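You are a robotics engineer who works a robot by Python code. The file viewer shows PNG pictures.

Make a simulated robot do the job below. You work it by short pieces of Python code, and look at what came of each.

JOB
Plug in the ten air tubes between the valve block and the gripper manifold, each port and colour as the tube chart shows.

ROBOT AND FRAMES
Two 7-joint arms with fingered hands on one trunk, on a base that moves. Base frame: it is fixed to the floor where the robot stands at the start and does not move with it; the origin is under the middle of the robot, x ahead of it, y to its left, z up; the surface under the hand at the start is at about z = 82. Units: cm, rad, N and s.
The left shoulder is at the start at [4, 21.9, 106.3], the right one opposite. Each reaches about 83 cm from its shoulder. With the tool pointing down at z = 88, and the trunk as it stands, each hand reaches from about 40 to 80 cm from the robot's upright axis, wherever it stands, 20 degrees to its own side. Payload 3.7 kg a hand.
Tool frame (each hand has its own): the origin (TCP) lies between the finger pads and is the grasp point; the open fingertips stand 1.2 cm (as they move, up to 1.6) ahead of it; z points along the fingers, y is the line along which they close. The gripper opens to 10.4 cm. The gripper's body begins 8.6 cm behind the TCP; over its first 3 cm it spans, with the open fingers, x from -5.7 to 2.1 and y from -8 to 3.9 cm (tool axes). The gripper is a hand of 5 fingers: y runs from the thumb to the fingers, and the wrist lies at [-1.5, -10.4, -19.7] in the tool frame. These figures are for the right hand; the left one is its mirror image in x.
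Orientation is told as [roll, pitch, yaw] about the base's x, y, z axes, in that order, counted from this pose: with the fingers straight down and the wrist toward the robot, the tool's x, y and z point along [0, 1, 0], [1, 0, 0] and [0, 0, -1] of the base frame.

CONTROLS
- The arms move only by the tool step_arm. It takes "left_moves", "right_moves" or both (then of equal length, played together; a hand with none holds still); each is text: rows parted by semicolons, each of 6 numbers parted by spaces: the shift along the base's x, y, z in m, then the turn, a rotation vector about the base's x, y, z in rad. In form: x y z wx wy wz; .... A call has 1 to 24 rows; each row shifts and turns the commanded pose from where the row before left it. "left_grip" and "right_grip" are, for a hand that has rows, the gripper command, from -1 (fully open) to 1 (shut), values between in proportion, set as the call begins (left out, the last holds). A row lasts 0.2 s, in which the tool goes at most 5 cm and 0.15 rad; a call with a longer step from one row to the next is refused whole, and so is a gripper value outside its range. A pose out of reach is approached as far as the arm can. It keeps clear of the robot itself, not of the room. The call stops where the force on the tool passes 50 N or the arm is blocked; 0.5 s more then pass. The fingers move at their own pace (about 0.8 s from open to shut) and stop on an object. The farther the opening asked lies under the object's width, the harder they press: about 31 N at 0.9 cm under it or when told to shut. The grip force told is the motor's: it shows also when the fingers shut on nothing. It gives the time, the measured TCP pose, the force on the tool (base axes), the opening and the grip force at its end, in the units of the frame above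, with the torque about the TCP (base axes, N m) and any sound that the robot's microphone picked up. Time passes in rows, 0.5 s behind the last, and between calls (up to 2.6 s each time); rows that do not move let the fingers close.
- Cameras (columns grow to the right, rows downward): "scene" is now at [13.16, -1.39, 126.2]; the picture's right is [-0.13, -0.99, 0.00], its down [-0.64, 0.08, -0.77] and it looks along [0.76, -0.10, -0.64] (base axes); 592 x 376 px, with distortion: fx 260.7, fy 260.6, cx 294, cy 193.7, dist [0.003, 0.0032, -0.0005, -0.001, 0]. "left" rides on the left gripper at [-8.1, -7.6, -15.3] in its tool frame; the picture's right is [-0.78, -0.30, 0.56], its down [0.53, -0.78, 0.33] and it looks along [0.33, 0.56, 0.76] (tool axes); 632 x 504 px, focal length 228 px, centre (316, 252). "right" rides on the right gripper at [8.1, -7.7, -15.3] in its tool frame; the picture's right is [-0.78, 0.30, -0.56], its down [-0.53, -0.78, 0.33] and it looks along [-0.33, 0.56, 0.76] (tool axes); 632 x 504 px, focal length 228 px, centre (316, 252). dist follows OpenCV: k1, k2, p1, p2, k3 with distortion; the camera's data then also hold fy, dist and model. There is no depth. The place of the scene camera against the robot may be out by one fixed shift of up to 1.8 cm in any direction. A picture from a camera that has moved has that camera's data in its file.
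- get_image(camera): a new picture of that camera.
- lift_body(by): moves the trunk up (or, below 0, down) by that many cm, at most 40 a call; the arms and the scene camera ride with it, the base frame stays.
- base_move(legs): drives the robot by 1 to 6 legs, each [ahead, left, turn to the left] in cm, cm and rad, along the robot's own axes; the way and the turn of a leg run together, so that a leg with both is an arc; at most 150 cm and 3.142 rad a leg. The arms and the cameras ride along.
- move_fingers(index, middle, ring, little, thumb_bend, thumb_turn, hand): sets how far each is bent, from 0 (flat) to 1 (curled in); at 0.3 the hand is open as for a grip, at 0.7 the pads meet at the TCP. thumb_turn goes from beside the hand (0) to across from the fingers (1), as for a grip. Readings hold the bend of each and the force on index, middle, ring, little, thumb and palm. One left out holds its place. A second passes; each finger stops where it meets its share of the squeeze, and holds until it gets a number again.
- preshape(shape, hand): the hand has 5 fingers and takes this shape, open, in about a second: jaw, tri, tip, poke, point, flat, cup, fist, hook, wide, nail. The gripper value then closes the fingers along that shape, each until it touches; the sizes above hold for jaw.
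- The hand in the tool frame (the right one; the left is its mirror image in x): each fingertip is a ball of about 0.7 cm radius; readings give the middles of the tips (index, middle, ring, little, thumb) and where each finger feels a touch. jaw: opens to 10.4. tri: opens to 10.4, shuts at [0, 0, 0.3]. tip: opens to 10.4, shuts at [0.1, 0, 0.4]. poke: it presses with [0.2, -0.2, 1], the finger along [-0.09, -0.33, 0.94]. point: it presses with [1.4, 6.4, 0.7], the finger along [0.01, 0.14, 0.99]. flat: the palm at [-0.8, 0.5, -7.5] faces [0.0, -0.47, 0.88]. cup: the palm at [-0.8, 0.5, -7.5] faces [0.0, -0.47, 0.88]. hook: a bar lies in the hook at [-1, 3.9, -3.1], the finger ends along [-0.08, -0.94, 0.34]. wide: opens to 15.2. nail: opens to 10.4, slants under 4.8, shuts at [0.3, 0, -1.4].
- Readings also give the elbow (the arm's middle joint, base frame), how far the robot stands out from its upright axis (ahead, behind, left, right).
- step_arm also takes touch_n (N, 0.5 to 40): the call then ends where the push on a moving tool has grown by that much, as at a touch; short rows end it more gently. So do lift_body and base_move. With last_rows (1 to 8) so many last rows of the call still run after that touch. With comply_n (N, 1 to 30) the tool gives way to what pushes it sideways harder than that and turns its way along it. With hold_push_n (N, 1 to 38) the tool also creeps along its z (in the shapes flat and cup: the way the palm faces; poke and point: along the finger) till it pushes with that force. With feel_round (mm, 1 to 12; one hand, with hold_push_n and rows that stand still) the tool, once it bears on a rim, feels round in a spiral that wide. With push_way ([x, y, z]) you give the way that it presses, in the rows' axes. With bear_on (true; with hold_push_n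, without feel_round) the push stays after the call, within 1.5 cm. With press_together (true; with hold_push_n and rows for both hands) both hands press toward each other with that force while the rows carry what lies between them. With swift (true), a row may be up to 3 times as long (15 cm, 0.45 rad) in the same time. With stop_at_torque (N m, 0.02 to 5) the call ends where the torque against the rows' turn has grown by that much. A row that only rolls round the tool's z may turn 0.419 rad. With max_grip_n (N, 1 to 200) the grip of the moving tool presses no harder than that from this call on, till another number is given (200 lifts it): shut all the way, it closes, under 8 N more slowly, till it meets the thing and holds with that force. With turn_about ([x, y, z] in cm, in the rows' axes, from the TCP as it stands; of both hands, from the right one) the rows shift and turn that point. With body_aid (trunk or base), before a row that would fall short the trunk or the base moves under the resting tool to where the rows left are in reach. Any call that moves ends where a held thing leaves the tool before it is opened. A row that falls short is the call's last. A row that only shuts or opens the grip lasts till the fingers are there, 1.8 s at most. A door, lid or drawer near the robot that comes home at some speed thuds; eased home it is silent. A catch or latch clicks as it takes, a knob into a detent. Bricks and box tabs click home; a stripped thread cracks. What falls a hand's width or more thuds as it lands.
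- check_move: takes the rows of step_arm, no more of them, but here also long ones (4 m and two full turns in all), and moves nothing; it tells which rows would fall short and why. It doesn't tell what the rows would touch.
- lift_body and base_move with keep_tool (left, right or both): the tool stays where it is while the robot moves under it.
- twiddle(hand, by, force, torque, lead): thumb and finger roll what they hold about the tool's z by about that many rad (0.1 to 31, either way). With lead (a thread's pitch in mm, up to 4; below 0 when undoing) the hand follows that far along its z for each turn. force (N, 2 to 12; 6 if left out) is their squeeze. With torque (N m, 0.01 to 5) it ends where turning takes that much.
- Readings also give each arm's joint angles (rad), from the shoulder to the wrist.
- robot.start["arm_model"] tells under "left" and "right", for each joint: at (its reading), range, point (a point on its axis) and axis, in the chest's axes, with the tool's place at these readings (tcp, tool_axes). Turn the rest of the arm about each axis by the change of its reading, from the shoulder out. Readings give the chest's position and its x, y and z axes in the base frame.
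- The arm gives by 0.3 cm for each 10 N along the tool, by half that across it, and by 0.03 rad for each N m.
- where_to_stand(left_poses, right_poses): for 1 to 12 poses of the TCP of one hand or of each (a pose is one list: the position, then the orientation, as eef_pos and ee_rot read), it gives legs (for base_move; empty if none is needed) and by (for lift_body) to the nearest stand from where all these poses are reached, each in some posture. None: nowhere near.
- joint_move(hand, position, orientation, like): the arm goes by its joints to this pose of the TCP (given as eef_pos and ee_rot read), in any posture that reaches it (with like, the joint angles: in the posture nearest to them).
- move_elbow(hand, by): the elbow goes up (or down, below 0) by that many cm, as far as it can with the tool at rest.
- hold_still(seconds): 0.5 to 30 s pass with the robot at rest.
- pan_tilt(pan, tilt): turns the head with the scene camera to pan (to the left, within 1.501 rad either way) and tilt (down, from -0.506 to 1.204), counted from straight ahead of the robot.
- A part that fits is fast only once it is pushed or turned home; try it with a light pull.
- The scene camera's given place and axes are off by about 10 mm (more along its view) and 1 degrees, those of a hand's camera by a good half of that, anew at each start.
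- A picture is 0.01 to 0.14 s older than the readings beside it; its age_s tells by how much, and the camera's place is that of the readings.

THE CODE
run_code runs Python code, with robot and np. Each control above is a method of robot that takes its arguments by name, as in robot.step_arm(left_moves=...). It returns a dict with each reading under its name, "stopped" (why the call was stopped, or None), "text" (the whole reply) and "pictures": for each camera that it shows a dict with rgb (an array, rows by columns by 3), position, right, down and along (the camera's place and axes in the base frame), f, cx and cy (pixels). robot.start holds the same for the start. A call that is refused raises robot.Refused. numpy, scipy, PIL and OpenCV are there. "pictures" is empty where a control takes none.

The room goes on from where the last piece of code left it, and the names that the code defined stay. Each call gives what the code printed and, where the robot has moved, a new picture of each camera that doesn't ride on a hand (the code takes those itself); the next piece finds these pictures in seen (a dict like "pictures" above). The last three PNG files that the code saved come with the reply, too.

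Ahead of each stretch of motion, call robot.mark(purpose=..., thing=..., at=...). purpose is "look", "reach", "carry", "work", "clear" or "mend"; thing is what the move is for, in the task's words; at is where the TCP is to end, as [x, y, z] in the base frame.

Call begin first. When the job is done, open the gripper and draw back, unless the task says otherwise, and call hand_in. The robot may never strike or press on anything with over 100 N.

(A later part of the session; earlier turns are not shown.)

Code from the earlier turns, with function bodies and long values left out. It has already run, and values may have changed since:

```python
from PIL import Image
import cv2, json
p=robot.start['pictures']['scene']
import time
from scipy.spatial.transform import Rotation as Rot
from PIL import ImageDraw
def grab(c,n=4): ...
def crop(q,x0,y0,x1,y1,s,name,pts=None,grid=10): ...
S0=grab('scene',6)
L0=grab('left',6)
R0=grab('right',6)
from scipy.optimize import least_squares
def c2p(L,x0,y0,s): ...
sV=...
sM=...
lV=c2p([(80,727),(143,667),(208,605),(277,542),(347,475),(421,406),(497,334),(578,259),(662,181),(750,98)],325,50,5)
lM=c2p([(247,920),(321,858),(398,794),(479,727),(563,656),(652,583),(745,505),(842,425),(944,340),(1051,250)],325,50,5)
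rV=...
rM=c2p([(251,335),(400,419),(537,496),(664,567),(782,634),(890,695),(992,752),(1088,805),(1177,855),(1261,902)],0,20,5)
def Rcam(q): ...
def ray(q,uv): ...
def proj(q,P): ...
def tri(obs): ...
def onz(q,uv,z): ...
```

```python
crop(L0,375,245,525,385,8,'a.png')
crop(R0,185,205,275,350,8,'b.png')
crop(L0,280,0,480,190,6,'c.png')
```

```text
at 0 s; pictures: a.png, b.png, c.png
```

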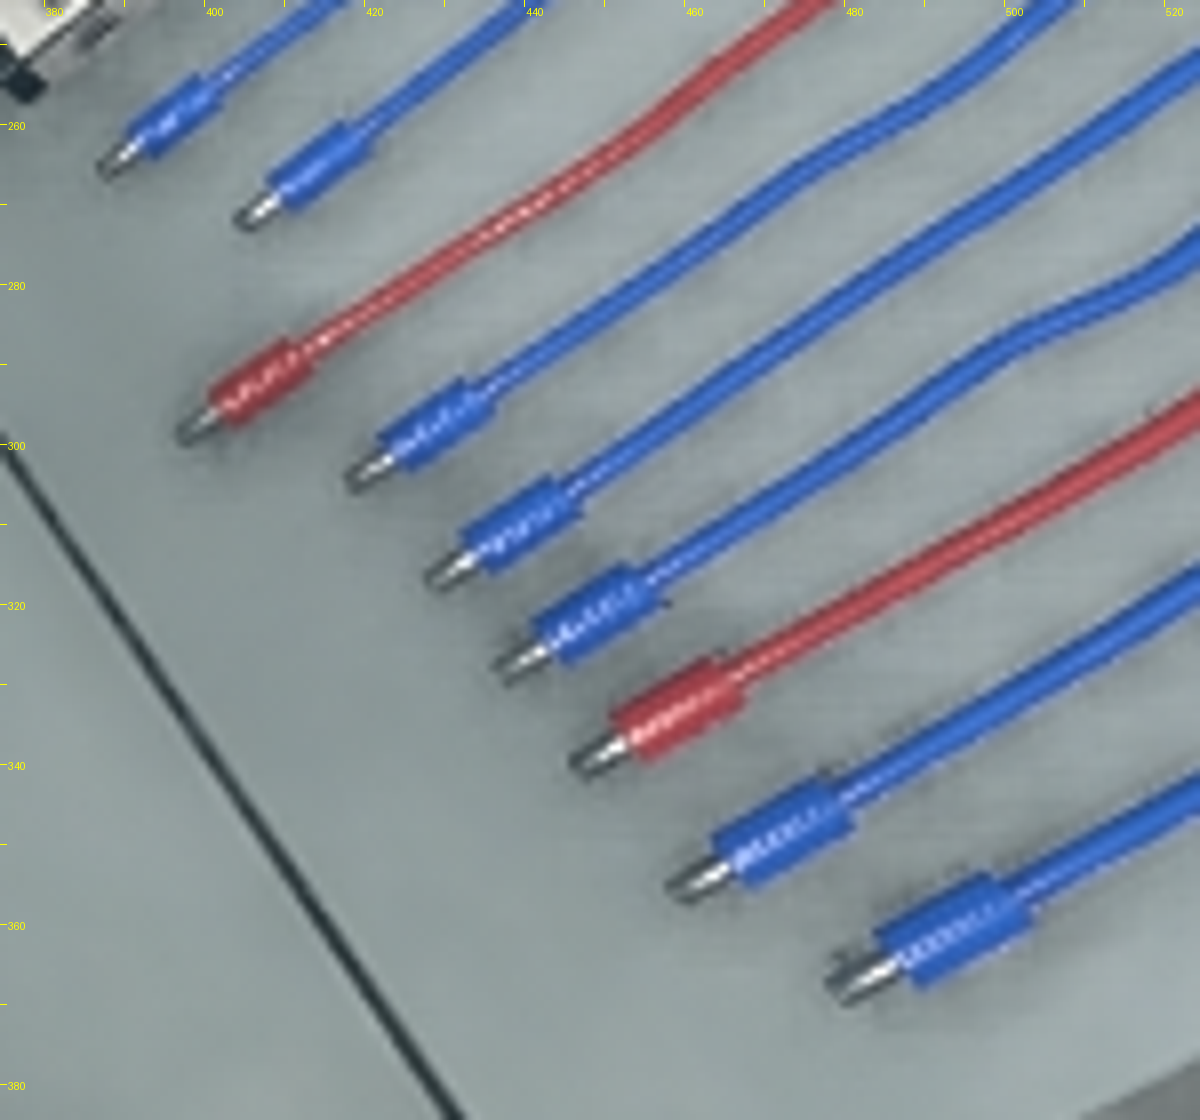

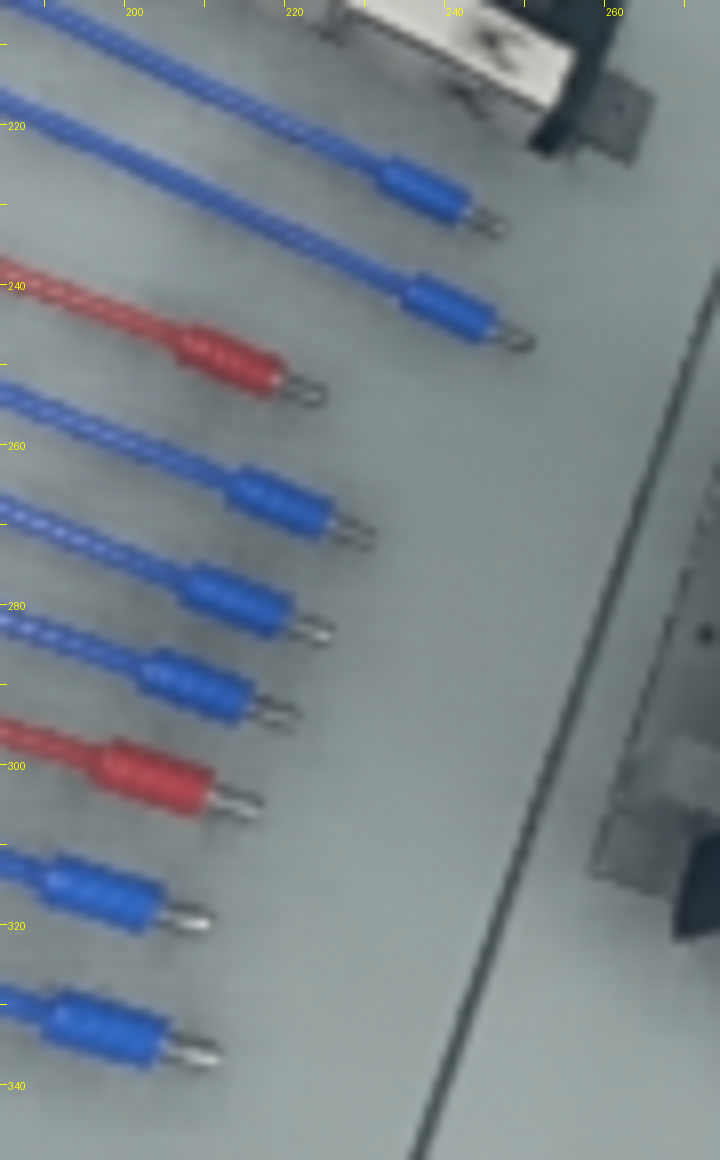

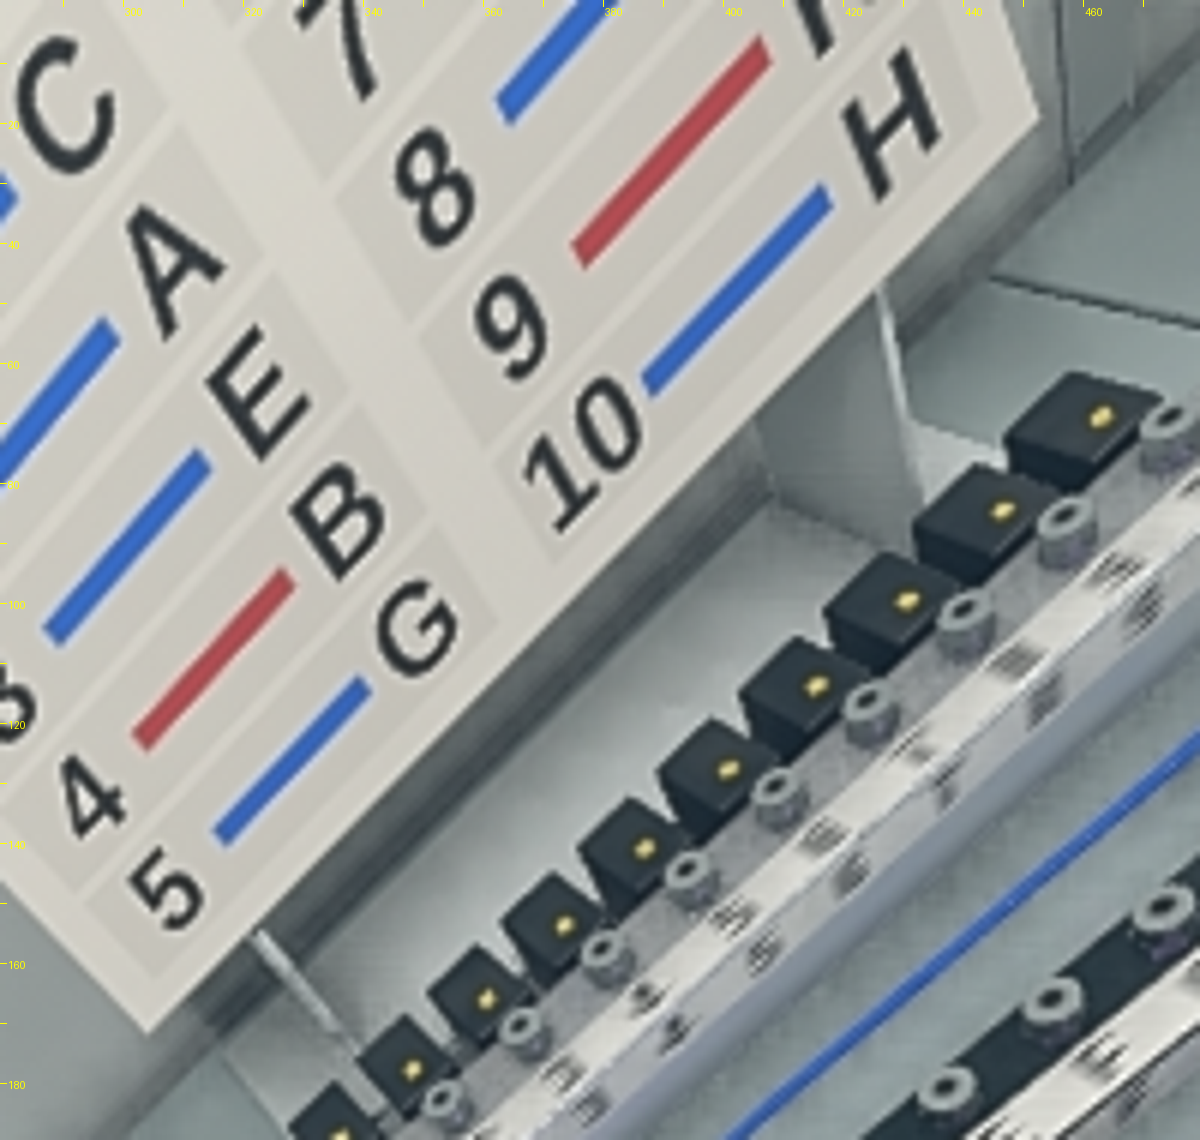

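```python
sL=np.vstack([c2p([(268,578)],115,110,8),c2p([(356,171),(427,255),(200,402),(302,486),(285,587),(264,679),(247,777),(225,901),(275,1018)],115,195,9)])
sR=c2p([(130,116),(336,345),(437,403),(325,528),(457,592),(494,669),(531,736),(564,811),(610,906),(712,989)],270,150,9)
lL=np.vstack([c2p([(152,901)],325,50,5),c2p([(176,116),(321,167),(261,382),(437,424),(521,524),(596,614),(678,708),(783,832),(953,930)],375,245,8)])
lR=c2p([(825,323),(1221,383),(1379,374),(1373,531)],325,50,5)
rR=np.vstack([c2p([(1224,812)],0,20,5),c2p([(424,190),(449,307),(231,360),(281,502),(236,601),(196,687),(152,777),(103,892),(105,1028)],185,205,8)])
rL=c2p([(305,274),(121,518),(113,619)],0,20,5)
def corr(q,m):
    q2=dict(q); R=Rcam(q); q2['position']=q['position']+R@m[:3]; R2=R@Rot.from_rotvec(m[3:6]).as_matrix()
    q2['right'],q2['down'],q2['along']=R2.T; return q2
def layout(g):
    x,y,th,pitch,zM,dx,dy,zV=g
    u=np.array([np.sin(th),-np.cos(th),0]);n=np.array([np.cos(th),np.sin(th),0])
    M=np.array([x,y,zM])+np.outer(np.arange(10)-4.5,u)*pitch
    V=M+n*dx+u*dy; V[:,2]=zV
    return V,M
def unpack(x):
    return dict(scene=x[0:6],left=x[6:12],right=x[12:18]),x[18:26],x[26],x[27:47].reshape(10,2),x[47:67].reshape(10,2)
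def res0(x):
    m,g,zs,PL,PR=unpack(x);V,M=layout(g);PL=np.c_[PL,np.full(10,zs)];PR=np.c_[PR,np.full(10,zs)]
    r=[]
    for q,o in [(S0,(sV,sM,sL,sR)),(L0,(lV,lM,lL,lR)),(R0,(rV,rM,rL,rR))]:
        qq=corr(q,m[q['cam']])
        for P,uv in zip((V,M,PL,PR),o): r.append(((proj(qq,P[:len(uv)])-uv)/0.25).ravel())
    r+= [m['scene']/np.array([1,1,1.3,.012,.012,.012]),m['left']/np.array([.4,.4,.6,.007,.007,.007]),m['right']/np.array([.4,.4,.6,.007,.007,.007])]
    r.append([(zs-82.6)/0.5])
    return np.concatenate(r)
x0=np.r_[np.zeros(18),68.4,7,0.1,4,87,13,0,89.5,82.6,onz(S0,sL,82.6)[:,:2].ravel(),onz(S0,sR,82.6)[:,:2].ravel()]
s=least_squares(res0,x0);X0=s.x
m,g,zs,PL,PR=unpack(s.x);print(m,g,zs,np.sqrt(np.mean(s.fun**2)))
V,M=layout(g);print(V,M);print(np.c_[PL,PR,np.linalg.norm(PL-PR,axis=1)])
C=np.linalg.inv(s.jac.T@s.jac);print(np.sqrt(np.diag(C))[:27])
MT={k:v.copy() for k,v in m.items()}
Sc,Lc,Rc=[corr(q,MT[q['cam']]) for q in (S0,L0,R0)]
# plug size from the nearest left plug
for pts in [[(828,990),(900,962),(1015,897)]]:
    P=onz(Lc,c2p(pts,375,245,8),zs);print(P,np.linalg.norm(np.diff(P,axis=0),axis=1))
P=onz(Lc,c2p([(930,898),(972,965)],375,245,8),zs);print('dia',np.linalg.norm(P[1]-P[0]))
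P=onz(Lc,c2p([(1100,828),(1114,856)],375,245,8),zs);print('tube',np.linalg.norm(P[1]-P[0]))
# chart corners
print(tri([(Sc,np.array([423/3,343/3])),(Lc,c2p([(148,1035)],280,0,6)[0])]))
print(tri([(Sc,np.array([874/3,302/3])),(Lc,c2p([(1040,118)],280,0,6)[0]),(Rc,np.array([606/2,256/2]))]))
print('chart 1',tri([(Sc,np.array([441/3,66/3])),(Lc,np.array([510/2,132/2]))]))
print('table',onz(Sc,np.array([[213,1045],[1172,797],[897,362],[423,414]])/3,zs-.6))
```

```text
{'scene': array([-0.35, -0.07,  1.55, -0.01,  0.  , -0.01]), 'left': array([-0.15, -0.11,  0.67, -0.01, -0.  ,  0.01]), 'right': array([ 0.09,  0.39, -0.58,  0.01,  0.  ,  0.  ])} [69.07  7.51  0.13  4.03 85.9  13.14 -0.05 88.48] 82.71550382574188 0.5121559430127604
[[79.68 27.28 88.48]
 [80.22 23.28 88.48]
 [80.75 19.29 88.48]
 [81.29 15.3  88.48]
 [81.82 11.3  88.48]
 [82.36  7.31 88.48]
 [82.89  3.32 88.48]
 [83.43 -0.68 88.48]
 [83.96 -4.67 88.48]
 [84.5  -8.66 88.48]] [[ 66.66  25.48  85.9 ]
 [ 67.2   21.48  85.9 ]
 [ 67.73  17.49  85.9 ]
 [ 68.27  13.5   85.9 ]
 [ 68.8    9.5   85.9 ]
 [ 69.34   5.51  85.9 ]
 [ 69.87   1.52  85.9 ]
 [ 70.41  -2.48  85.9 ]
 [ 70.94  -6.47  85.9 ]
 [ 71.48 -10.46  85.9 ]]
[[ 72.46  29.38  77.31  -6.69  36.39]
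 [ 60.1   24.64  65.04 -11.41  36.38]
 [ 56.95  22.21  62.26 -13.68  36.28]
 [ 52.87  26.21  57.73  -9.83  36.37]
 [ 50.11  23.23  55.03 -12.78  36.35]
 [ 47.39  22.84  52.29 -13.16  36.33]
 [ 45.1   22.57  50.03 -13.5   36.41]
 [ 42.82  22.23  47.74 -13.76  36.32]
 [ 40.11  21.84  45.04 -14.18  36.35]
 [ 37.63  20.24  42.58 -15.77  36.35]]
[0.33 0.29 0.41 0.   0.   0.   0.34 0.3  0.34 0.   0.   0.   0.33 0.3  0.34 0.   0.   0.   0.48 0.32 0.   0.04 0.42 0.14 0.02 0.41 0.45]
[[37.39 22.78 82.72]
 [37.43 21.38 82.72]
 [37.78 19.01 82.72]] [1.4 2.4]
dia 1.2162278342047195
tube 0.4907214725551455
(array([87.79, 31.46, 94.47]), [0.03329974112875581, 0.014750194098544915])
(array([ 93.93, -10.81,  94.16]), [0.11499214076648395, 0.29593738540490416, 0.2998328854178883])
chart 1 (array([ 95.95,  25.17, 114.57]), [0.2155489006246534, 0.3934969351414945])
table [[ 32.97  29.47  82.12]
 [ 40.62 -23.63  82.12]
 [105.05 -15.07  82.12]
 [ 97.97  38.9   82.12]]
at 0 s; pictures: none, as the robot has not moved
```

```python
TH=g[2]; OT=np.array([g[0],g[1],0.]); RT=Rot.from_euler('z',TH).as_matrix()
def toT(P): return (np.asarray(P)-OT)@RT
def frT(P): return np.asarray(P)@RT.T+OT
def t2(l,r):
    P,e=tri([(Lc,c2p([l],325,50,5)[0]),(Rc,c2p([r],0,20,5)[0])]); return toT(P),np.round(e,1)
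print('led10',t2((693,97),(1376,659)),'led1',t2((59,698),(558,98)))
print('sol10 back corner',t2((672,60),(1375,612)))
print('valve top front right',t2((886,92),(1387,778)),'left',t2((82,818),(351,122)))
print('valve top back left',t2((40,760),(440,70)))
print('valve bottom front left',t2((115,852),(378,243)))
print('man top back left',t2((192,950),(190,292)),'back right',t2((1082,206),(1313,930)))
print('man label front left',t2((263,1012),(104,378)),' right',t2((1190,265),(1270,995)))
print('sleeves L',toT(np.c_[PL,np.full(10,zs)]),'R',toT(np.c_[PR,np.full(10,zs)]))
print('robot',toT([0,0,0]))
crop(S0,330,100,510,240,7,'a.png');crop(R0,250,200,400,350,7,'b.png')
print('base L',onz(Lc,np.array([[1058,830],[1100,750],[1200,722],[1075,920]])/2,25))
print('base R',onz(Rc,np.array([[265,860],[235,790],[165,742],[60,742],[240,960]])/2,25))
print('feet',toT(onz(Sc,np.array([[985,1115],[1020,1105],[1450,960]])/3,0)))
crop(S0,40,250,420,376,4,'c.png')
```

```text
led10 (array([ 16.26, -18.13,  87.73]), array([0.1, 0.1])) led1 (array([16.19, 18.17, 87.83]), array([0.1, 0.1]))
sol10 back corner (array([ 15.68, -16.89,  90.62]), array([0., 0.]))
valve top front right (array([  9.98, -21.04,  86.96]), array([0.7, 0.5])) left (array([ 9.81, 21.04, 87.02]), array([0.2, 0.3]))
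valve top back left (array([14.22, 20.89, 87.45]), array([0.2, 0.3]))
valve bottom front left (array([10.21, 21.28, 82.32]), array([1.2, 1.7]))
man top back left (array([ 1.5 , 21.01, 84.45]), array([0.1, 0.2])) back right (array([  1.49, -21.05,  84.32]), array([0.5, 0.4]))
man label front left (array([-3.22, 20.24, 84.34]), array([0., 0.]))  right (array([ -3.  , -20.41,  84.1 ]), array([0.2, 0.2]))
sleeves L [[  6.27  21.23  82.72]
 [ -6.62  18.17  82.72]
 [-10.06  16.18  82.72]
 [-13.57  20.69  82.72]
 [-16.7   18.1   82.72]
 [-19.45  18.08  82.72]
 [-21.76  18.12  82.72]
 [-24.06  18.08  82.72]
 [-26.8   18.05  82.72]
 [-29.47  16.8   82.72]] R [[  6.28 -15.16  82.72]
 [ -6.51 -18.21  82.72]
 [ -9.57 -20.1   82.72]
 [-13.54 -15.68  82.72]
 [-16.61 -18.25  82.72]
 [-19.38 -18.25  82.72]
 [-21.67 -18.29  82.72]
 [-23.97 -18.24  82.72]
 [-26.7  -18.3   82.72]
 [-29.35 -19.55  82.72]]
robot [-69.46   1.73   0.  ]
base L [[19.41 20.84 25.  ]
 [26.97  9.34 25.  ]
 [26.6  -3.11 25.  ]
 [ 9.59 25.9  25.  ]]
base R [[ 17.24 -19.85  25.  ]
 [ 24.2  -10.34  25.  ]
 [ 27.17   1.87  25.  ]
 [ 23.61  12.35  25.  ]
 [  6.19 -24.23  25.  ]]
feet [[ -27.12  -24.42    0.  ]
 [ -27.26  -29.51    0.  ]
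 [ -26.27 -102.65    0.  ]]
at 0 s; pictures: a.png, b.png, c.png
```

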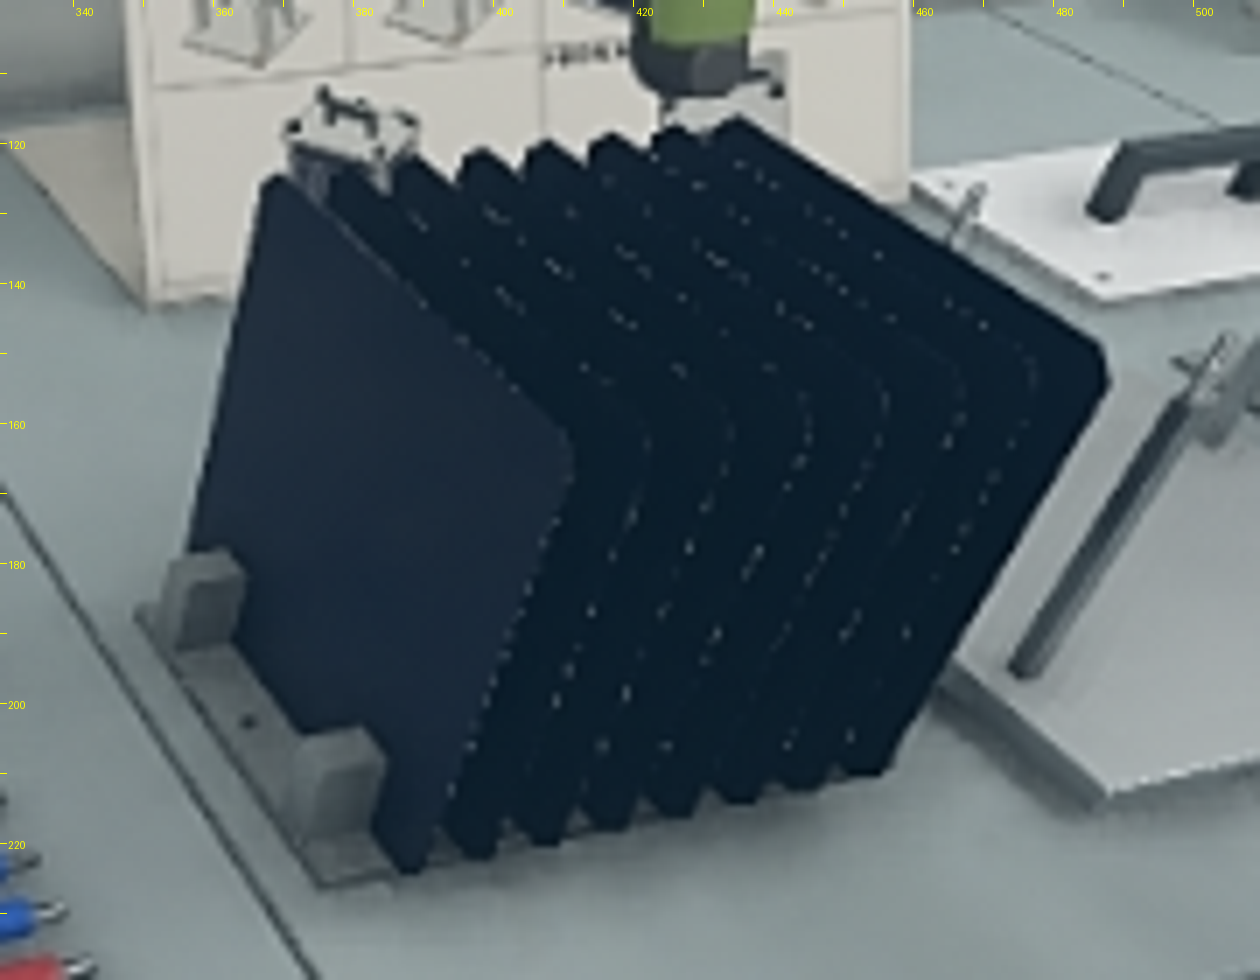

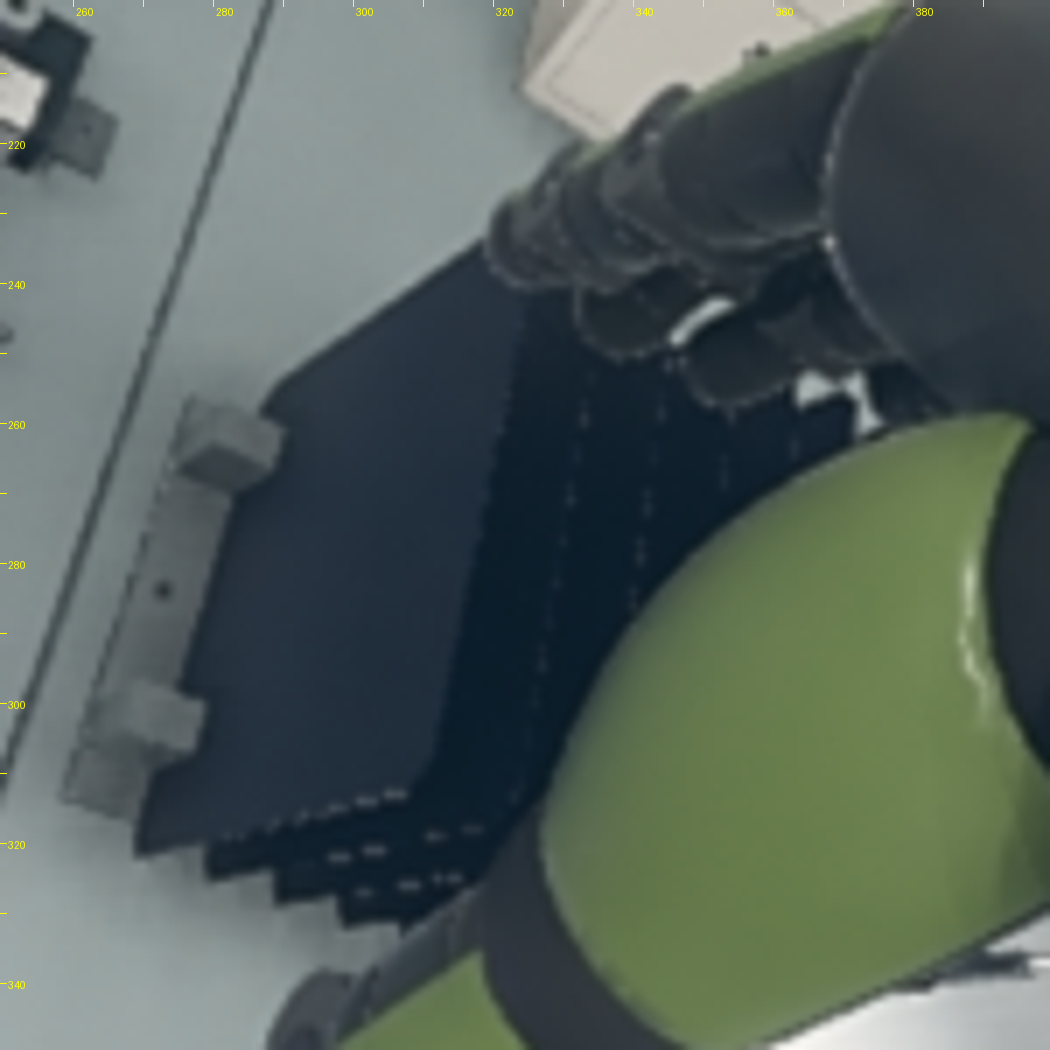

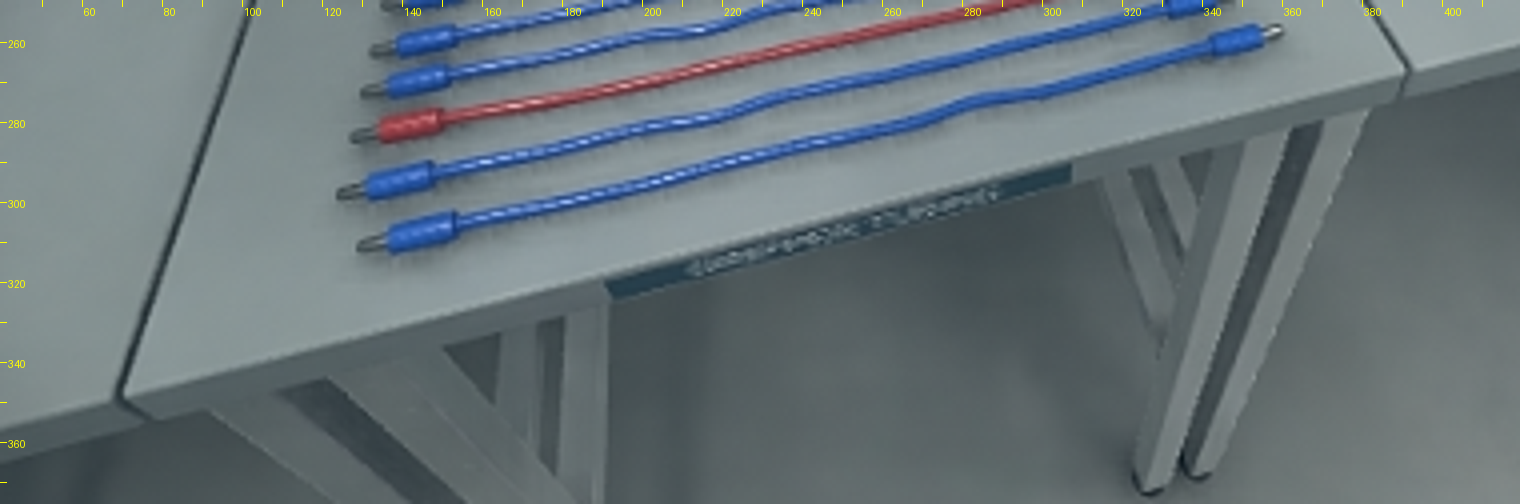

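```python
AM=robot.start['arm_model']
RZ0=np.array([[0,1,0],[1,0,0],[0,0,-1.]]).T
def rod(a,t):
    K=np.array([[0,-a[2],a[1]],[a[2],0,-a[0]],[-a[1],a[0],0]]);return np.eye(3)+np.sin(t)*K+(1-np.cos(t))*K@K
AMn={h:dict(at=np.array(a['at']),rng=np.array(a['range']),pt=np.array(a['point']),ax=np.array(a['axis'])/np.linalg.norm(a['axis'],axis=1)[:,None],tcp=np.array(a['tcp']),R=Rot.from_matrix(np.array(a['tool_axes']).T).as_matrix()) for h,a in AM.items()}
def fk(h,q,full=False):
    a=AMn[h];R=np.eye(3);t=np.zeros(3);pts=[];axs=[]
    for i in range(7):
        pts.append(R@a['pt'][i]+t);axs.append(R@a['ax'][i])
        Ri=rod(a['ax'][i],q[i]-a['at'][i]);t=R@(a['pt'][i]-Ri@a['pt'][i])+t;R=R@Ri
    if full: return R@a['tcp']+t,R@a['R'],np.array(pts),np.array(axs)
    return R@a['tcp']+t,R@a['R']
def ik(h,p,R,q0,it=60,cen=0.05):
    a=AMn[h];q=np.array(q0,float);lo,hi=a['rng'].T;mid=(lo+hi)/2;half=(hi-lo)/2
    for k in range(it):
        pp,RR,pts,axs=fk(h,q,True)
        e=np.r_[(p-pp)/20,Rot.from_matrix(R@RR.T).as_rotvec()]
        J=np.vstack([np.cross(axs,pp-pts).T/20,axs.T])
        Ji=J.T@np.linalg.inv(J@J.T+1e-3*np.eye(6))
        s=(q-mid)/half
        dq=Ji@e+((np.eye(7)-Ji@J)@(-cen*10*s**7) if k<it-8 else 0)
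        dq*=min(1,0.3/np.abs(dq).max()); q=np.clip(q+dq,lo,hi)
    pp,RR,pts,axs=fk(h,q,True)
    err=np.linalg.norm(p-pp)+20*np.linalg.norm(Rot.from_matrix(R@RR.T).as_rotvec())
    return q,err,np.minimum(q-lo,hi-q).min(),pts
def Rtab(roll,yaw=0,pitch=0): # degrees, table frame
    return Rot.from_euler('xyz',[roll,pitch,yaw],degrees=True).as_matrix()@RZ0
def test(h,pT,RTool,bx,by=0,bth=0,cz=106.24,q0=None):
    Rb=Rot.from_euler('z',bth,degrees=True).as_matrix()
    p=Rb.T@(np.array(pT)-[bx,by,cz]);R=Rb.T@RTool
    q,e,mg,pts=ik(h,p,R,AMn[h]['at'] if q0 is None else q0)
    return q,e,mg,pts@Rb.T+[bx,by,cz]
P,e=tri([(Sc,c2p([(572,440)],330,100,7)[0]),(Rc,c2p([(425,780)],250,200,7)[0])]);print('stack near top',toT(P),e)
poses={'Lp9':('left',[-29.5,17,83],Rtab(45)),'Lp1':('left',[-6.6,18,83],Rtab(45)),'Rp9':('right',[-29.5,-19.5,83],Rtab(-45)),'Rp1':('right',[-6.6,-18,83],Rtab(-45)),
'Lv10':('left',[13,-18,90],Rtab(-45,-15)),'Lv5':('left',[13,2,90],Rtab(-45,-15)),'Lv1':('left',[13,18,90],Rtab(-45,-15)),
'RmK':('right',[0,-18,87],Rtab(45,-60)),'RmA':('right',[0,18,87],Rtab(45,-60))}
for bx,cz in [(-69,106),(-62,106),(-55,106),(-62,116),(-55,116)]:
    print(bx,cz)
    for k,(h,p,R) in poses.items():
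        q,e,mg,pts=test(h,p,R,bx,cz=cz);print('  ',k,q,round(e,2),round(mg,2),'elb',pts[3],'wr',pts[5])
```

```text
stack near top [-23.81 -31.37  99.64] [0.4992310165758377, 0.5204212481995238]
-69 106
   Lp9 [ 1.97  0.17 -2.26  2.18  1.15 -1.73  1.71] 0.0 0.28 elb [-35.72  25.8  117.32] wr [-39.94   4.11  98.01]
   Lp1 [ 1.52  0.26 -1.77  1.26  0.64 -1.6   0.82] 0.0 0.41 elb [-34.09  28.19 104.17] wr [-17.04   5.11  98.01]
   Rp9 [ 1.99  0.25 -2.3   2.23 -2.05  1.72 -1.44] 0.0 0.27 elb [-36.19 -28.28 117.44] wr [-39.94  -6.62  98.01]
   Rp1 [ 1.7   0.19 -2.09  1.26 -2.24  1.46 -2.17] 0.0 0.48 elb [-33.87 -26.34 109.29] wr [-17.04  -5.12  98.01]
   Lv10 [ 1.35 -0.35 -0.98  0.11  1.68 -0.66  0.05] 17.93 0.05 elb [-36.37   9.51 100.9 ] wr [-9.65 -1.5  95.8 ]
   Lv5 [ 1.43 -0.07 -0.76  0.09  1.61 -0.97 -0.18] 12.62 0.05 elb [-33.72  18.38 103.24] wr [-4.68 15.99 99.75]
   Lv1 [ 1.48  0.15 -0.7   0.04  1.6  -1.2  -0.35] 14.15 0.0 elb [-33.61  25.34 104.92] wr [ -4.86  30.32 101.73]
   RmK [ 1.68  0.55 -1.94  1.48 -2.49  1.09 -0.49] 0.0 0.37 elb [-37.31 -37.05 108.4 ] wr [-18.22 -16.47  99.88]
   RmA [ 1.3  -0.4  -1.83  0.03 -2.09  0.8  -1.25] 26.1 0.0 elb [-37.92  -7.76  97.93] wr [-11.5    2.83  90.83]
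-62 106
   Lp9 [ 2.06  0.01 -2.29  2.37  1.31 -1.7   2.  ] 0.0 0.14 elb [-29.53  20.81 119.79] wr [-39.94   4.11  98.01]
   Lp1 [ 1.68  0.33 -1.98  1.61  0.81 -1.68  1.09] 0.0 0.33 elb [-27.65  30.34 108.62] wr [-17.04   5.11  98.01]
   Rp9 [ 2.06  0.08 -2.34  2.43 -1.9   1.7  -1.14] 0.0 0.08 elb [-29.6  -23.17 119.92] wr [-39.94  -6.62  98.01]
   Rp1 [ 1.79  0.27 -2.13  1.61 -2.21  1.59 -1.97] 0.0 0.42 elb [-27.66 -28.8  111.69] wr [-17.04  -5.12  98.01]
   Lv10 [ 1.33 -0.26 -0.97  0.33  1.46 -0.78  0.27] 12.76 0.14 elb [-28.6   11.98  99.96] wr [-2.66 -1.6  98.05]
   Lv5 [ 1.38  0.05 -0.77  0.33  1.55 -1.03 -0.02] 5.43 0.3 elb [-26.72  21.93 101.54] wr [  2.34  17.83 101.64]
   Lv1 [ 1.38  0.29 -0.7   0.33  1.61 -1.22 -0.2 ] 6.36 0.3 elb [-27.63  29.61 101.92] wr [  1.53  32.85 102.5 ]
   RmK [ 1.7   0.68 -1.95  1.81 -2.56  1.26 -0.37] 0.0 0.3 elb [-32.51 -40.5  108.78] wr [-18.22 -16.47  99.88]
   RmA [ 1.57 -0.4  -1.88  0.79 -2.34  1.39 -0.4 ] 3.74 0.0 elb [-29.73  -7.79 105.61] wr [-16.6   17.82  99.89]
-55 106
   Lp9 [ 2.07 -0.18 -2.22  2.51  1.48 -1.7   2.3 ] 0.47 0.0 elb [-23.45  14.72 119.85] wr [-39.75   3.92  97.97]
   Lp1 [ 1.82  0.32 -2.13  1.9   0.94 -1.73  1.35] 0.0 0.28 elb [-21.22  30.25 112.57] wr [-17.04   5.11  98.01]
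   Rp9 [ 2.08 -0.13 -2.28  2.51 -1.72  1.69 -0.81] 3.85 0.0 elb [-23.21 -16.47 120.12] wr [-38.29  -5.15  97.65]
   Rp1 [ 1.87  0.28 -2.2   1.9  -2.15  1.67 -1.75] 0.0 0.33 elb [-21.33 -29.21 114.2 ] wr [-17.04  -5.12  98.01]
   Lv10 [ 1.41 -0.24 -1.1   0.33  1.63 -0.77  0.3 ] 2.41 0.16 elb [-21.02  12.58 102.29] wr [  5.06  -0.85 101.79]
   Lv5 [ 1.26  0.22 -0.81  0.76  1.49 -1.03  0.24] 0.0 0.62 elb [-20.94  27.43  98.01] wr [  6.8   19.2  102.89]
   Lv1 [ 1.29  0.4  -0.65  0.58  1.59 -1.25 -0.08] 0.0 0.55 elb [-22.26  33.22  99.34] wr [  6.8   35.2  102.89]
   RmK [ 1.72  0.77 -1.98  2.1  -2.61  1.42 -0.27] 0.0 0.25 elb [-27.38 -42.82 108.97] wr [-18.22 -16.47  99.88]
   RmA [ 1.66 -0.38 -1.91  1.15 -2.27  1.57 -0.18] 0.0 0.02 elb [-22.54  -8.31 108.06] wr [-18.22  19.53  99.88]
-62 116
   Lp9 [ 1.67  0.02 -2.4   2.2   1.03 -1.84  2.06] 0.0 0.17 elb [-26.44  21.24 117.65] wr [-39.94   4.11  98.01]
   Lp1 [ 1.33  0.32 -1.82  1.47  0.49 -1.68  1.05] 0.0 0.33 elb [-28.48  30.1  108.3 ] wr [-17.04   5.11  98.01]
   Rp9 [ 1.69  0.07 -2.46  2.25 -2.16  1.81 -1.06] 0.0 0.11 elb [-26.49 -22.92 118.36] wr [-39.94  -6.62  98.01]
   Rp1 [ 1.55  0.22 -2.17  1.47 -2.38  1.53 -1.89] 0.0 0.4 elb [-26.9  -27.35 114.43] wr [-17.04  -5.12  98.01]
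   Lv10 [ 1.15 -0.23 -1.07  0.4   1.58 -0.6   0.18] 13.62 0.17 elb [-29.94  12.8  104.66] wr [-5.19 -1.8  98.72]
   Lv5 [ 1.2   0.05 -0.79  0.38  1.6  -0.9  -0.13] 7.01 0.34 elb [-28.02  22.03 106.06] wr [  0.61  17.07 101.87]
   Lv1 [ 1.22  0.27 -0.69  0.33  1.66 -1.13 -0.33] 8.07 0.3 elb [-28.57  29.11 107.07] wr [  0.36  31.95 103.03]
   RmK [ 1.54  0.6  -2.07  1.69 -2.75  1.17 -0.18] 0.0 0.11 elb [-31.1  -38.5  114.35] wr [-18.22 -16.47  99.88]
   RmA [ 1.33 -0.4  -1.95  0.6  -2.49  1.27 -0.35] 9.72 0.0 elb [-30.68  -7.84 108.65] wr [-14.66  14.78  99.03]
-55 116
   Lp9 [ 1.63 -0.17 -2.44  2.33  1.18 -1.87  2.37] 0.0 0.13 elb [-20.08  15.36 116.46] wr [-39.94   4.11  98.01]
   Lp1 [ 1.47  0.33 -2.06  1.75  0.65 -1.77  1.34] 0.0 0.24 elb [-20.88  30.58 112.08] wr [-17.04   5.11  98.01]
   Rp9 [ 1.65 -0.14 -2.51  2.39 -2.01  1.84 -0.73] 0.0 0.06 elb [-19.88 -16.48 117.02] wr [-39.94  -6.62  98.01]
   Rp1 [ 1.6   0.25 -2.24  1.75 -2.35  1.66 -1.68] 0.0 0.33 elb [-20.01 -28.18 115.9 ] wr [-17.04  -5.12  98.01]
   Lv10 [ 1.29 -0.38 -0.9   0.03  1.66 -0.68 -0.09] 4.91 0.0 elb [-23.02   8.76 109.38] wr [  3.34  -1.29 101.28]
   Lv5 [ 1.14  0.15 -0.76  0.59  1.53 -0.93 -0.  ] 0.0 0.55 elb [-21.87  25.33 104.29] wr [  6.8   19.2  102.89]
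   Lv1 [ 1.22  0.29 -0.54  0.29  1.56 -1.17 -0.38] 0.0 0.26 elb [-21.76  30.09 107.28] wr [  6.8   35.2  102.89]
   RmK [ 1.55  0.69 -2.13  1.97 -2.83  1.35 -0.07] 0.0 0.03 elb [-25.59 -40.75 114.61] wr [-18.22 -16.47  99.88]
   RmA [ 1.4  -0.4  -1.99  1.01 -2.47  1.5  -0.14] 1.69 0.0 elb [-23.25  -7.86 110.44] wr [-17.46  18.84  99.75]
at 0 s; pictures: none, as the robot has not moved
```

```python
robot.mark(purpose="reach",thing="air tube between the blocks",at=[float(v) for v in frT([6.3,21.2,83.2])])
r=robot.preshape(shape='tip',hand='left')
r=robot.preshape(shape='tip',hand='right');print(r['text'])
RD=r
S=grab('scene');Lq=grab('left');Rq=grab('right')
crop(S,340,0,500,130,7,'a.png');crop(Rq,250,150,520,420,4,'b.png')
print(robot.where_to_stand(left_poses=[list(frT([13,-18,90]))+[-np.pi/4,0,TH]],right_poses=[list(frT([0,-10,88]))+[np.pi/4,0,TH-1.0]])['text'])
```

```text
time_s: 1.8
left_eef_pos: [46.78, 27.97, 115.6]
left_ee_rot: [-0.002, 0.002, 0.0]
left_contact_force: [0.6, 0.6, 0.2]
left_torque: [-0.01, 0.01, 0.01]
left_opening: 10.4
left_grip_force: 0.1
left_shape: tip
left_bend: [0.3, 0.93, 0.95, 0.96, 0.3, 0.97]
left_finger forces: [0.0, 0.1, 0.0, 0.0, 0.0, 0.0]
left_fingertips: [[-0.05, 5.82, 0.17], [0.86, -0.4, -4.72], [2.46, -0.69, -5.58], [3.67, -0.79, -6.17], [0.04, -6.0, 0.13]]
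left_joint angles: [1.787, 0.833, -0.812, 1.662, 1.3, -2.012, 0.66]
left_elbow: [25.78, 44.7, 112.57]
right_eef_pos: [45.29, -18.99, 114.38]
right_ee_rot: [0.0, 0.002, 0.001]
right_contact_force: [0.0, 0.6, -0.2]
right_torque: [-0.02, -0.01, 0.01]
right_opening: 10.26
right_grip_force: 0.1
right_shape: tip
right_bend: [0.31, 0.9, 0.92, 0.92, 0.3, 0.97]
right_finger forces: [0.0, 0.0, 0.1, 0.1, 0.1, 0.1]
right_fingertips: [[0.08, 5.84, 0.3], [-0.94, -0.37, -4.16], [-2.51, -0.81, -5.05], [-3.75, -0.85, -5.65], [-0.03, -5.98, 0.2]]
right_joint angles: [1.843, 0.695, -0.925, 1.778, -1.791, 2.009, -2.199]
right_elbow: [28.31, -41.17, 114.11]
trunk travel left (down, up): [-30.0, 17.1]
robot x, y, heading: [0.11, 0.06, 0.002]
stands out: [53.6, 39.8, 52.3, 48.8]
chest position: [0.07, -0.04, 106.24]
chest axes: [[1.0, 0.0, -0.0016], [0.0, 1.0, -0.0003], [0.0016, 0.0003, 1.0]]
head pan, tilt: [-0.129, 0.698]
legs: [[22.5, 0.0, 0.0]]
by: 0.0
at 2 s; pictures: scene, a.png, b.png
```

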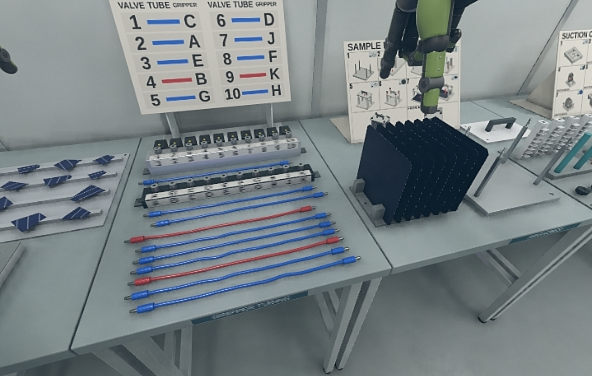

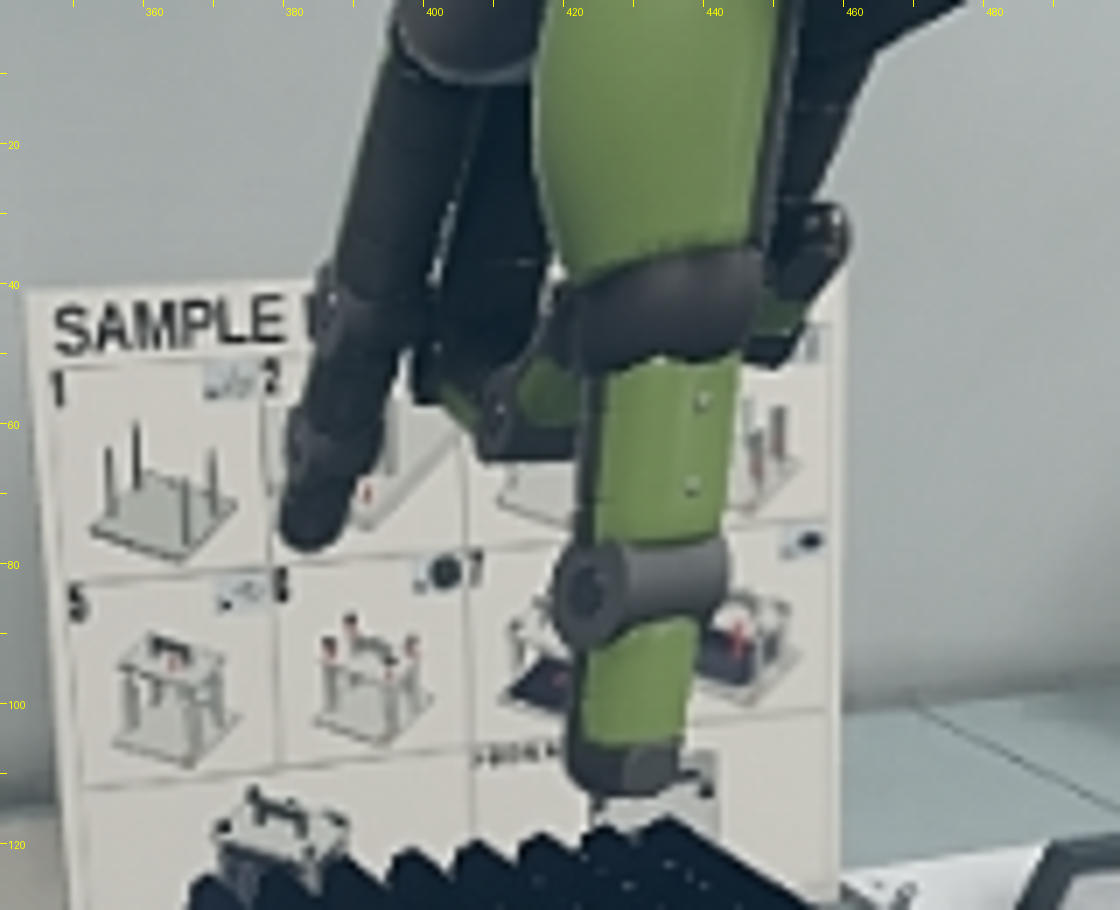

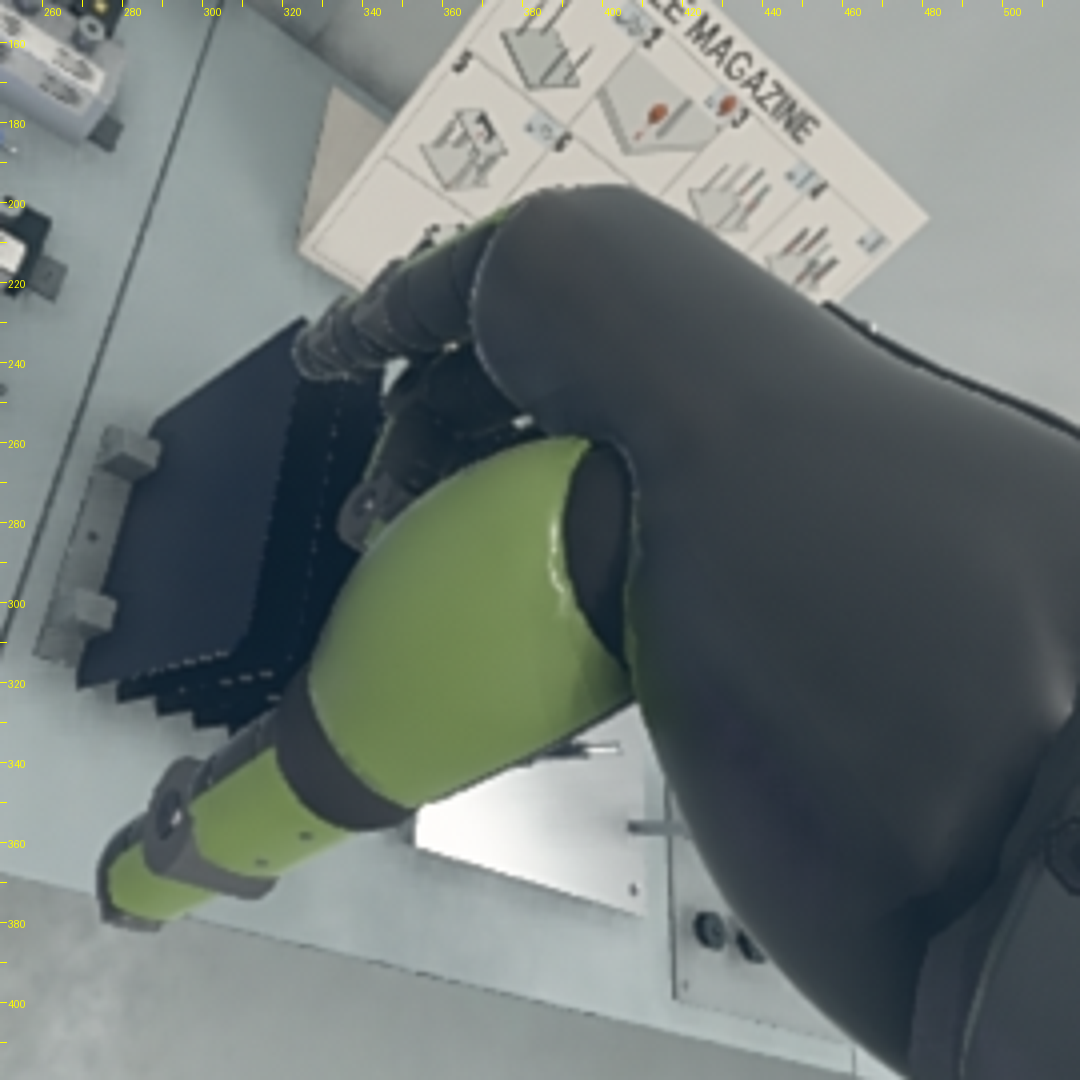

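```python
pairs={10:8,9:10,8:6,7:9,6:4,5:7,4:2,3:5,2:1,1:3}
Yp=lambda i:18-4*(i-1)
def legclear(bx,by): return min(np.hypot(-29-bx,max(0,22.5-abs(by))),99)
import itertools
t0=time.time()
for v in [10,9,6,2,1]:
    out=[]
    for bx,by,bth in itertools.product([-56,-53],[-8,-4,0,4,8],[-20,-10,0,10,20]):
        if legclear(bx,by)<29.5: continue
        a=test('left',[13,Yp(v),90],Rtab(-45,-5),bx,by,bth,110)
        b=test('right',[0,Yp(pairs[v]),87],Rtab(45,-90),bx,by,bth,110)
        sc=min(a[2],b[2],a[0][3]-0.35,b[0][3]-0.35)-a[1]-b[1]
        out.append((round(sc,2),bx,by,bth,round(a[1],1),round(a[2],2),round(a[0][3],2),round(b[1],1),round(b[2],2),b[0].round(2).tolist()))
    out.sort(reverse=True);print(v);[print('  ',o) for o in out[:4]]
print(time.time()-t0)
print(robot.check_move(left_moves="0.1 0 -0.2 0.7 0 0"))
```

```text
10
   (np.float64(0.36), -53, 4, -10, np.float64(0.0), np.float64(0.47), np.float64(0.9), np.float64(0.0), np.float64(0.36), [1.79, 0.03, -2.16, 1.69, -2.14, 1.65, 0.27])
   (np.float64(0.35), -56, 8, -20, np.float64(0.0), np.float64(0.56), np.float64(0.83), np.float64(0.0), np.float64(0.35), [1.7, -0.05, -2.08, 1.46, -2.26, 1.53, 0.03])
   (np.float64(0.32), -53, 0, -10, np.float64(0.0), np.float64(0.58), np.float64(1.04), np.float64(0.0), np.float64(0.32), [1.77, -0.08, -2.13, 1.6, -2.09, 1.67, 0.27])
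   (np.float64(0.32), -56, 0, -10, np.float64(0.0), np.float64(0.51), np.float64(0.81), np.float64(0.0), np.float64(0.32), [1.73, -0.08, -2.11, 1.47, -2.13, 1.64, 0.17])
9
   (np.float64(0.47), -56, 8, -20, np.float64(0.0), np.float64(0.68), np.float64(1.0), np.float64(0.0), np.float64(0.47), [1.71, 0.16, -2.09, 1.55, -2.35, 1.45, -0.02])
   (np.float64(0.45), -53, 4, -20, np.float64(0.0), np.float64(0.83), np.float64(1.29), np.float64(0.0), np.float64(0.45), [1.75, 0.08, -2.12, 1.65, -2.29, 1.54, 0.1])
   (np.float64(0.45), -56, 4, -20, np.float64(0.0), np.float64(0.78), np.float64(1.12), np.float64(0.0), np.float64(0.45), [1.71, 0.05, -2.09, 1.51, -2.3, 1.49, 0.01])
   (np.float64(0.43), -56, 4, -10, np.float64(0.0), np.float64(0.51), np.float64(0.81), np.float64(0.0), np.float64(0.43), [1.74, 0.26, -2.13, 1.69, -2.3, 1.57, 0.11])
6
   (np.float64(0.28), -56, 8, 0, np.float64(0.0), np.float64(0.42), np.float64(0.69), np.float64(0.0), np.float64(0.28), [1.73, -0.12, -2.13, 1.41, -2.01, 1.72, 0.26])
   (np.float64(0.25), -53, 4, 10, np.float64(0.0), np.float64(0.33), np.float64(0.7), np.float64(0.0), np.float64(0.25), [1.81, -0.07, -2.2, 1.56, -1.84, 1.76, 0.47])
   (np.float64(0.22), -53, 0, 10, np.float64(0.0), np.float64(0.41), np.float64(0.77), np.float64(0.0), np.float64(0.22), [1.76, -0.17, -2.16, 1.4, -1.83, 1.79, 0.41])
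   (np.float64(0.17), -53, 4, 0, np.float64(0.0), np.float64(0.61), np.float64(1.04), np.float64(0.0), np.float64(0.17), [1.73, -0.23, -2.11, 1.38, -1.94, 1.77, 0.32])
2
   (np.float64(0.1), -56, 8, 10, np.float64(0.0), np.float64(0.39), np.float64(0.45), np.float64(0.0), np.float64(0.14), [1.65, -0.26, -2.09, 1.1, -1.95, 1.81, 0.22])
   (np.float64(0.02), -53, 4, 10, np.float64(0.0), np.float64(0.59), np.float64(0.82), np.float64(0.0), np.float64(0.02), [1.61, -0.38, -2.05, 0.99, -1.96, 1.87, 0.22])
   (np.float64(0.01), -56, 4, 10, np.float64(0.0), np.float64(0.39), np.float64(0.42), np.float64(0.0), np.float64(0.01), [1.56, -0.39, -2.01, 0.85, -2.06, 1.84, 0.1])
   (np.float64(-0.42), -53, 4, 20, np.float64(0.2), np.float64(0.14), np.float64(0.17), np.float64(0.0), np.float64(0.17), [1.72, -0.2, -2.17, 1.22, -1.76, 1.84, 0.4])
1
   (np.float64(0.22), -53, 4, 10, np.float64(0.0), np.float64(0.63), np.float64(0.78), np.float64(0.0), np.float64(0.22), [1.76, -0.17, -2.16, 1.4, -1.83, 1.79, 0.41])
   (np.float64(0.17), -56, 8, 0, np.float64(0.0), np.float64(0.78), np.float64(0.9), np.float64(0.0), np.float64(0.17), [1.69, -0.23, -2.09, 1.26, -2.01, 1.75, 0.21])
   (np.float64(0.13), -53, 0, 10, np.float64(0.0), np.float64(0.66), np.float64(0.71), np.float64(0.0), np.float64(0.13), [1.7, -0.27, -2.12, 1.22, -1.86, 1.83, 0.33])
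   (np.float64(0.07), -53, 4, 0, np.float64(0.0), np.float64(0.93), np.float64(1.1), np.float64(0.0), np.float64(0.07), [1.67, -0.34, -2.06, 1.21, -1.98, 1.81, 0.24])
23.83901810646057
{'stopped': None, 'text': 'every row is in reach\nleft fingertips at the last pose, as now bent (base frame): [[62.5, 28.2, 95.5], [56.3, 25.8, 99.9], [55.9, 26.4, 101.6], [55.9, 26.9, 102.9], [50.7, 28.2, 95.6]]', 'every row is in reach': '', 'left fingertips at the last pose, as now bent (base frame)': [[62.5, 28.2, 95.5], [56.3, 25.8, 99.9], [55.9, 26.4, 101.6], [55.9, 26.9, 102.9], [50.7, 28.2, 95.6]], 'pictures': {}}
at 2 s; pictures: scene
```

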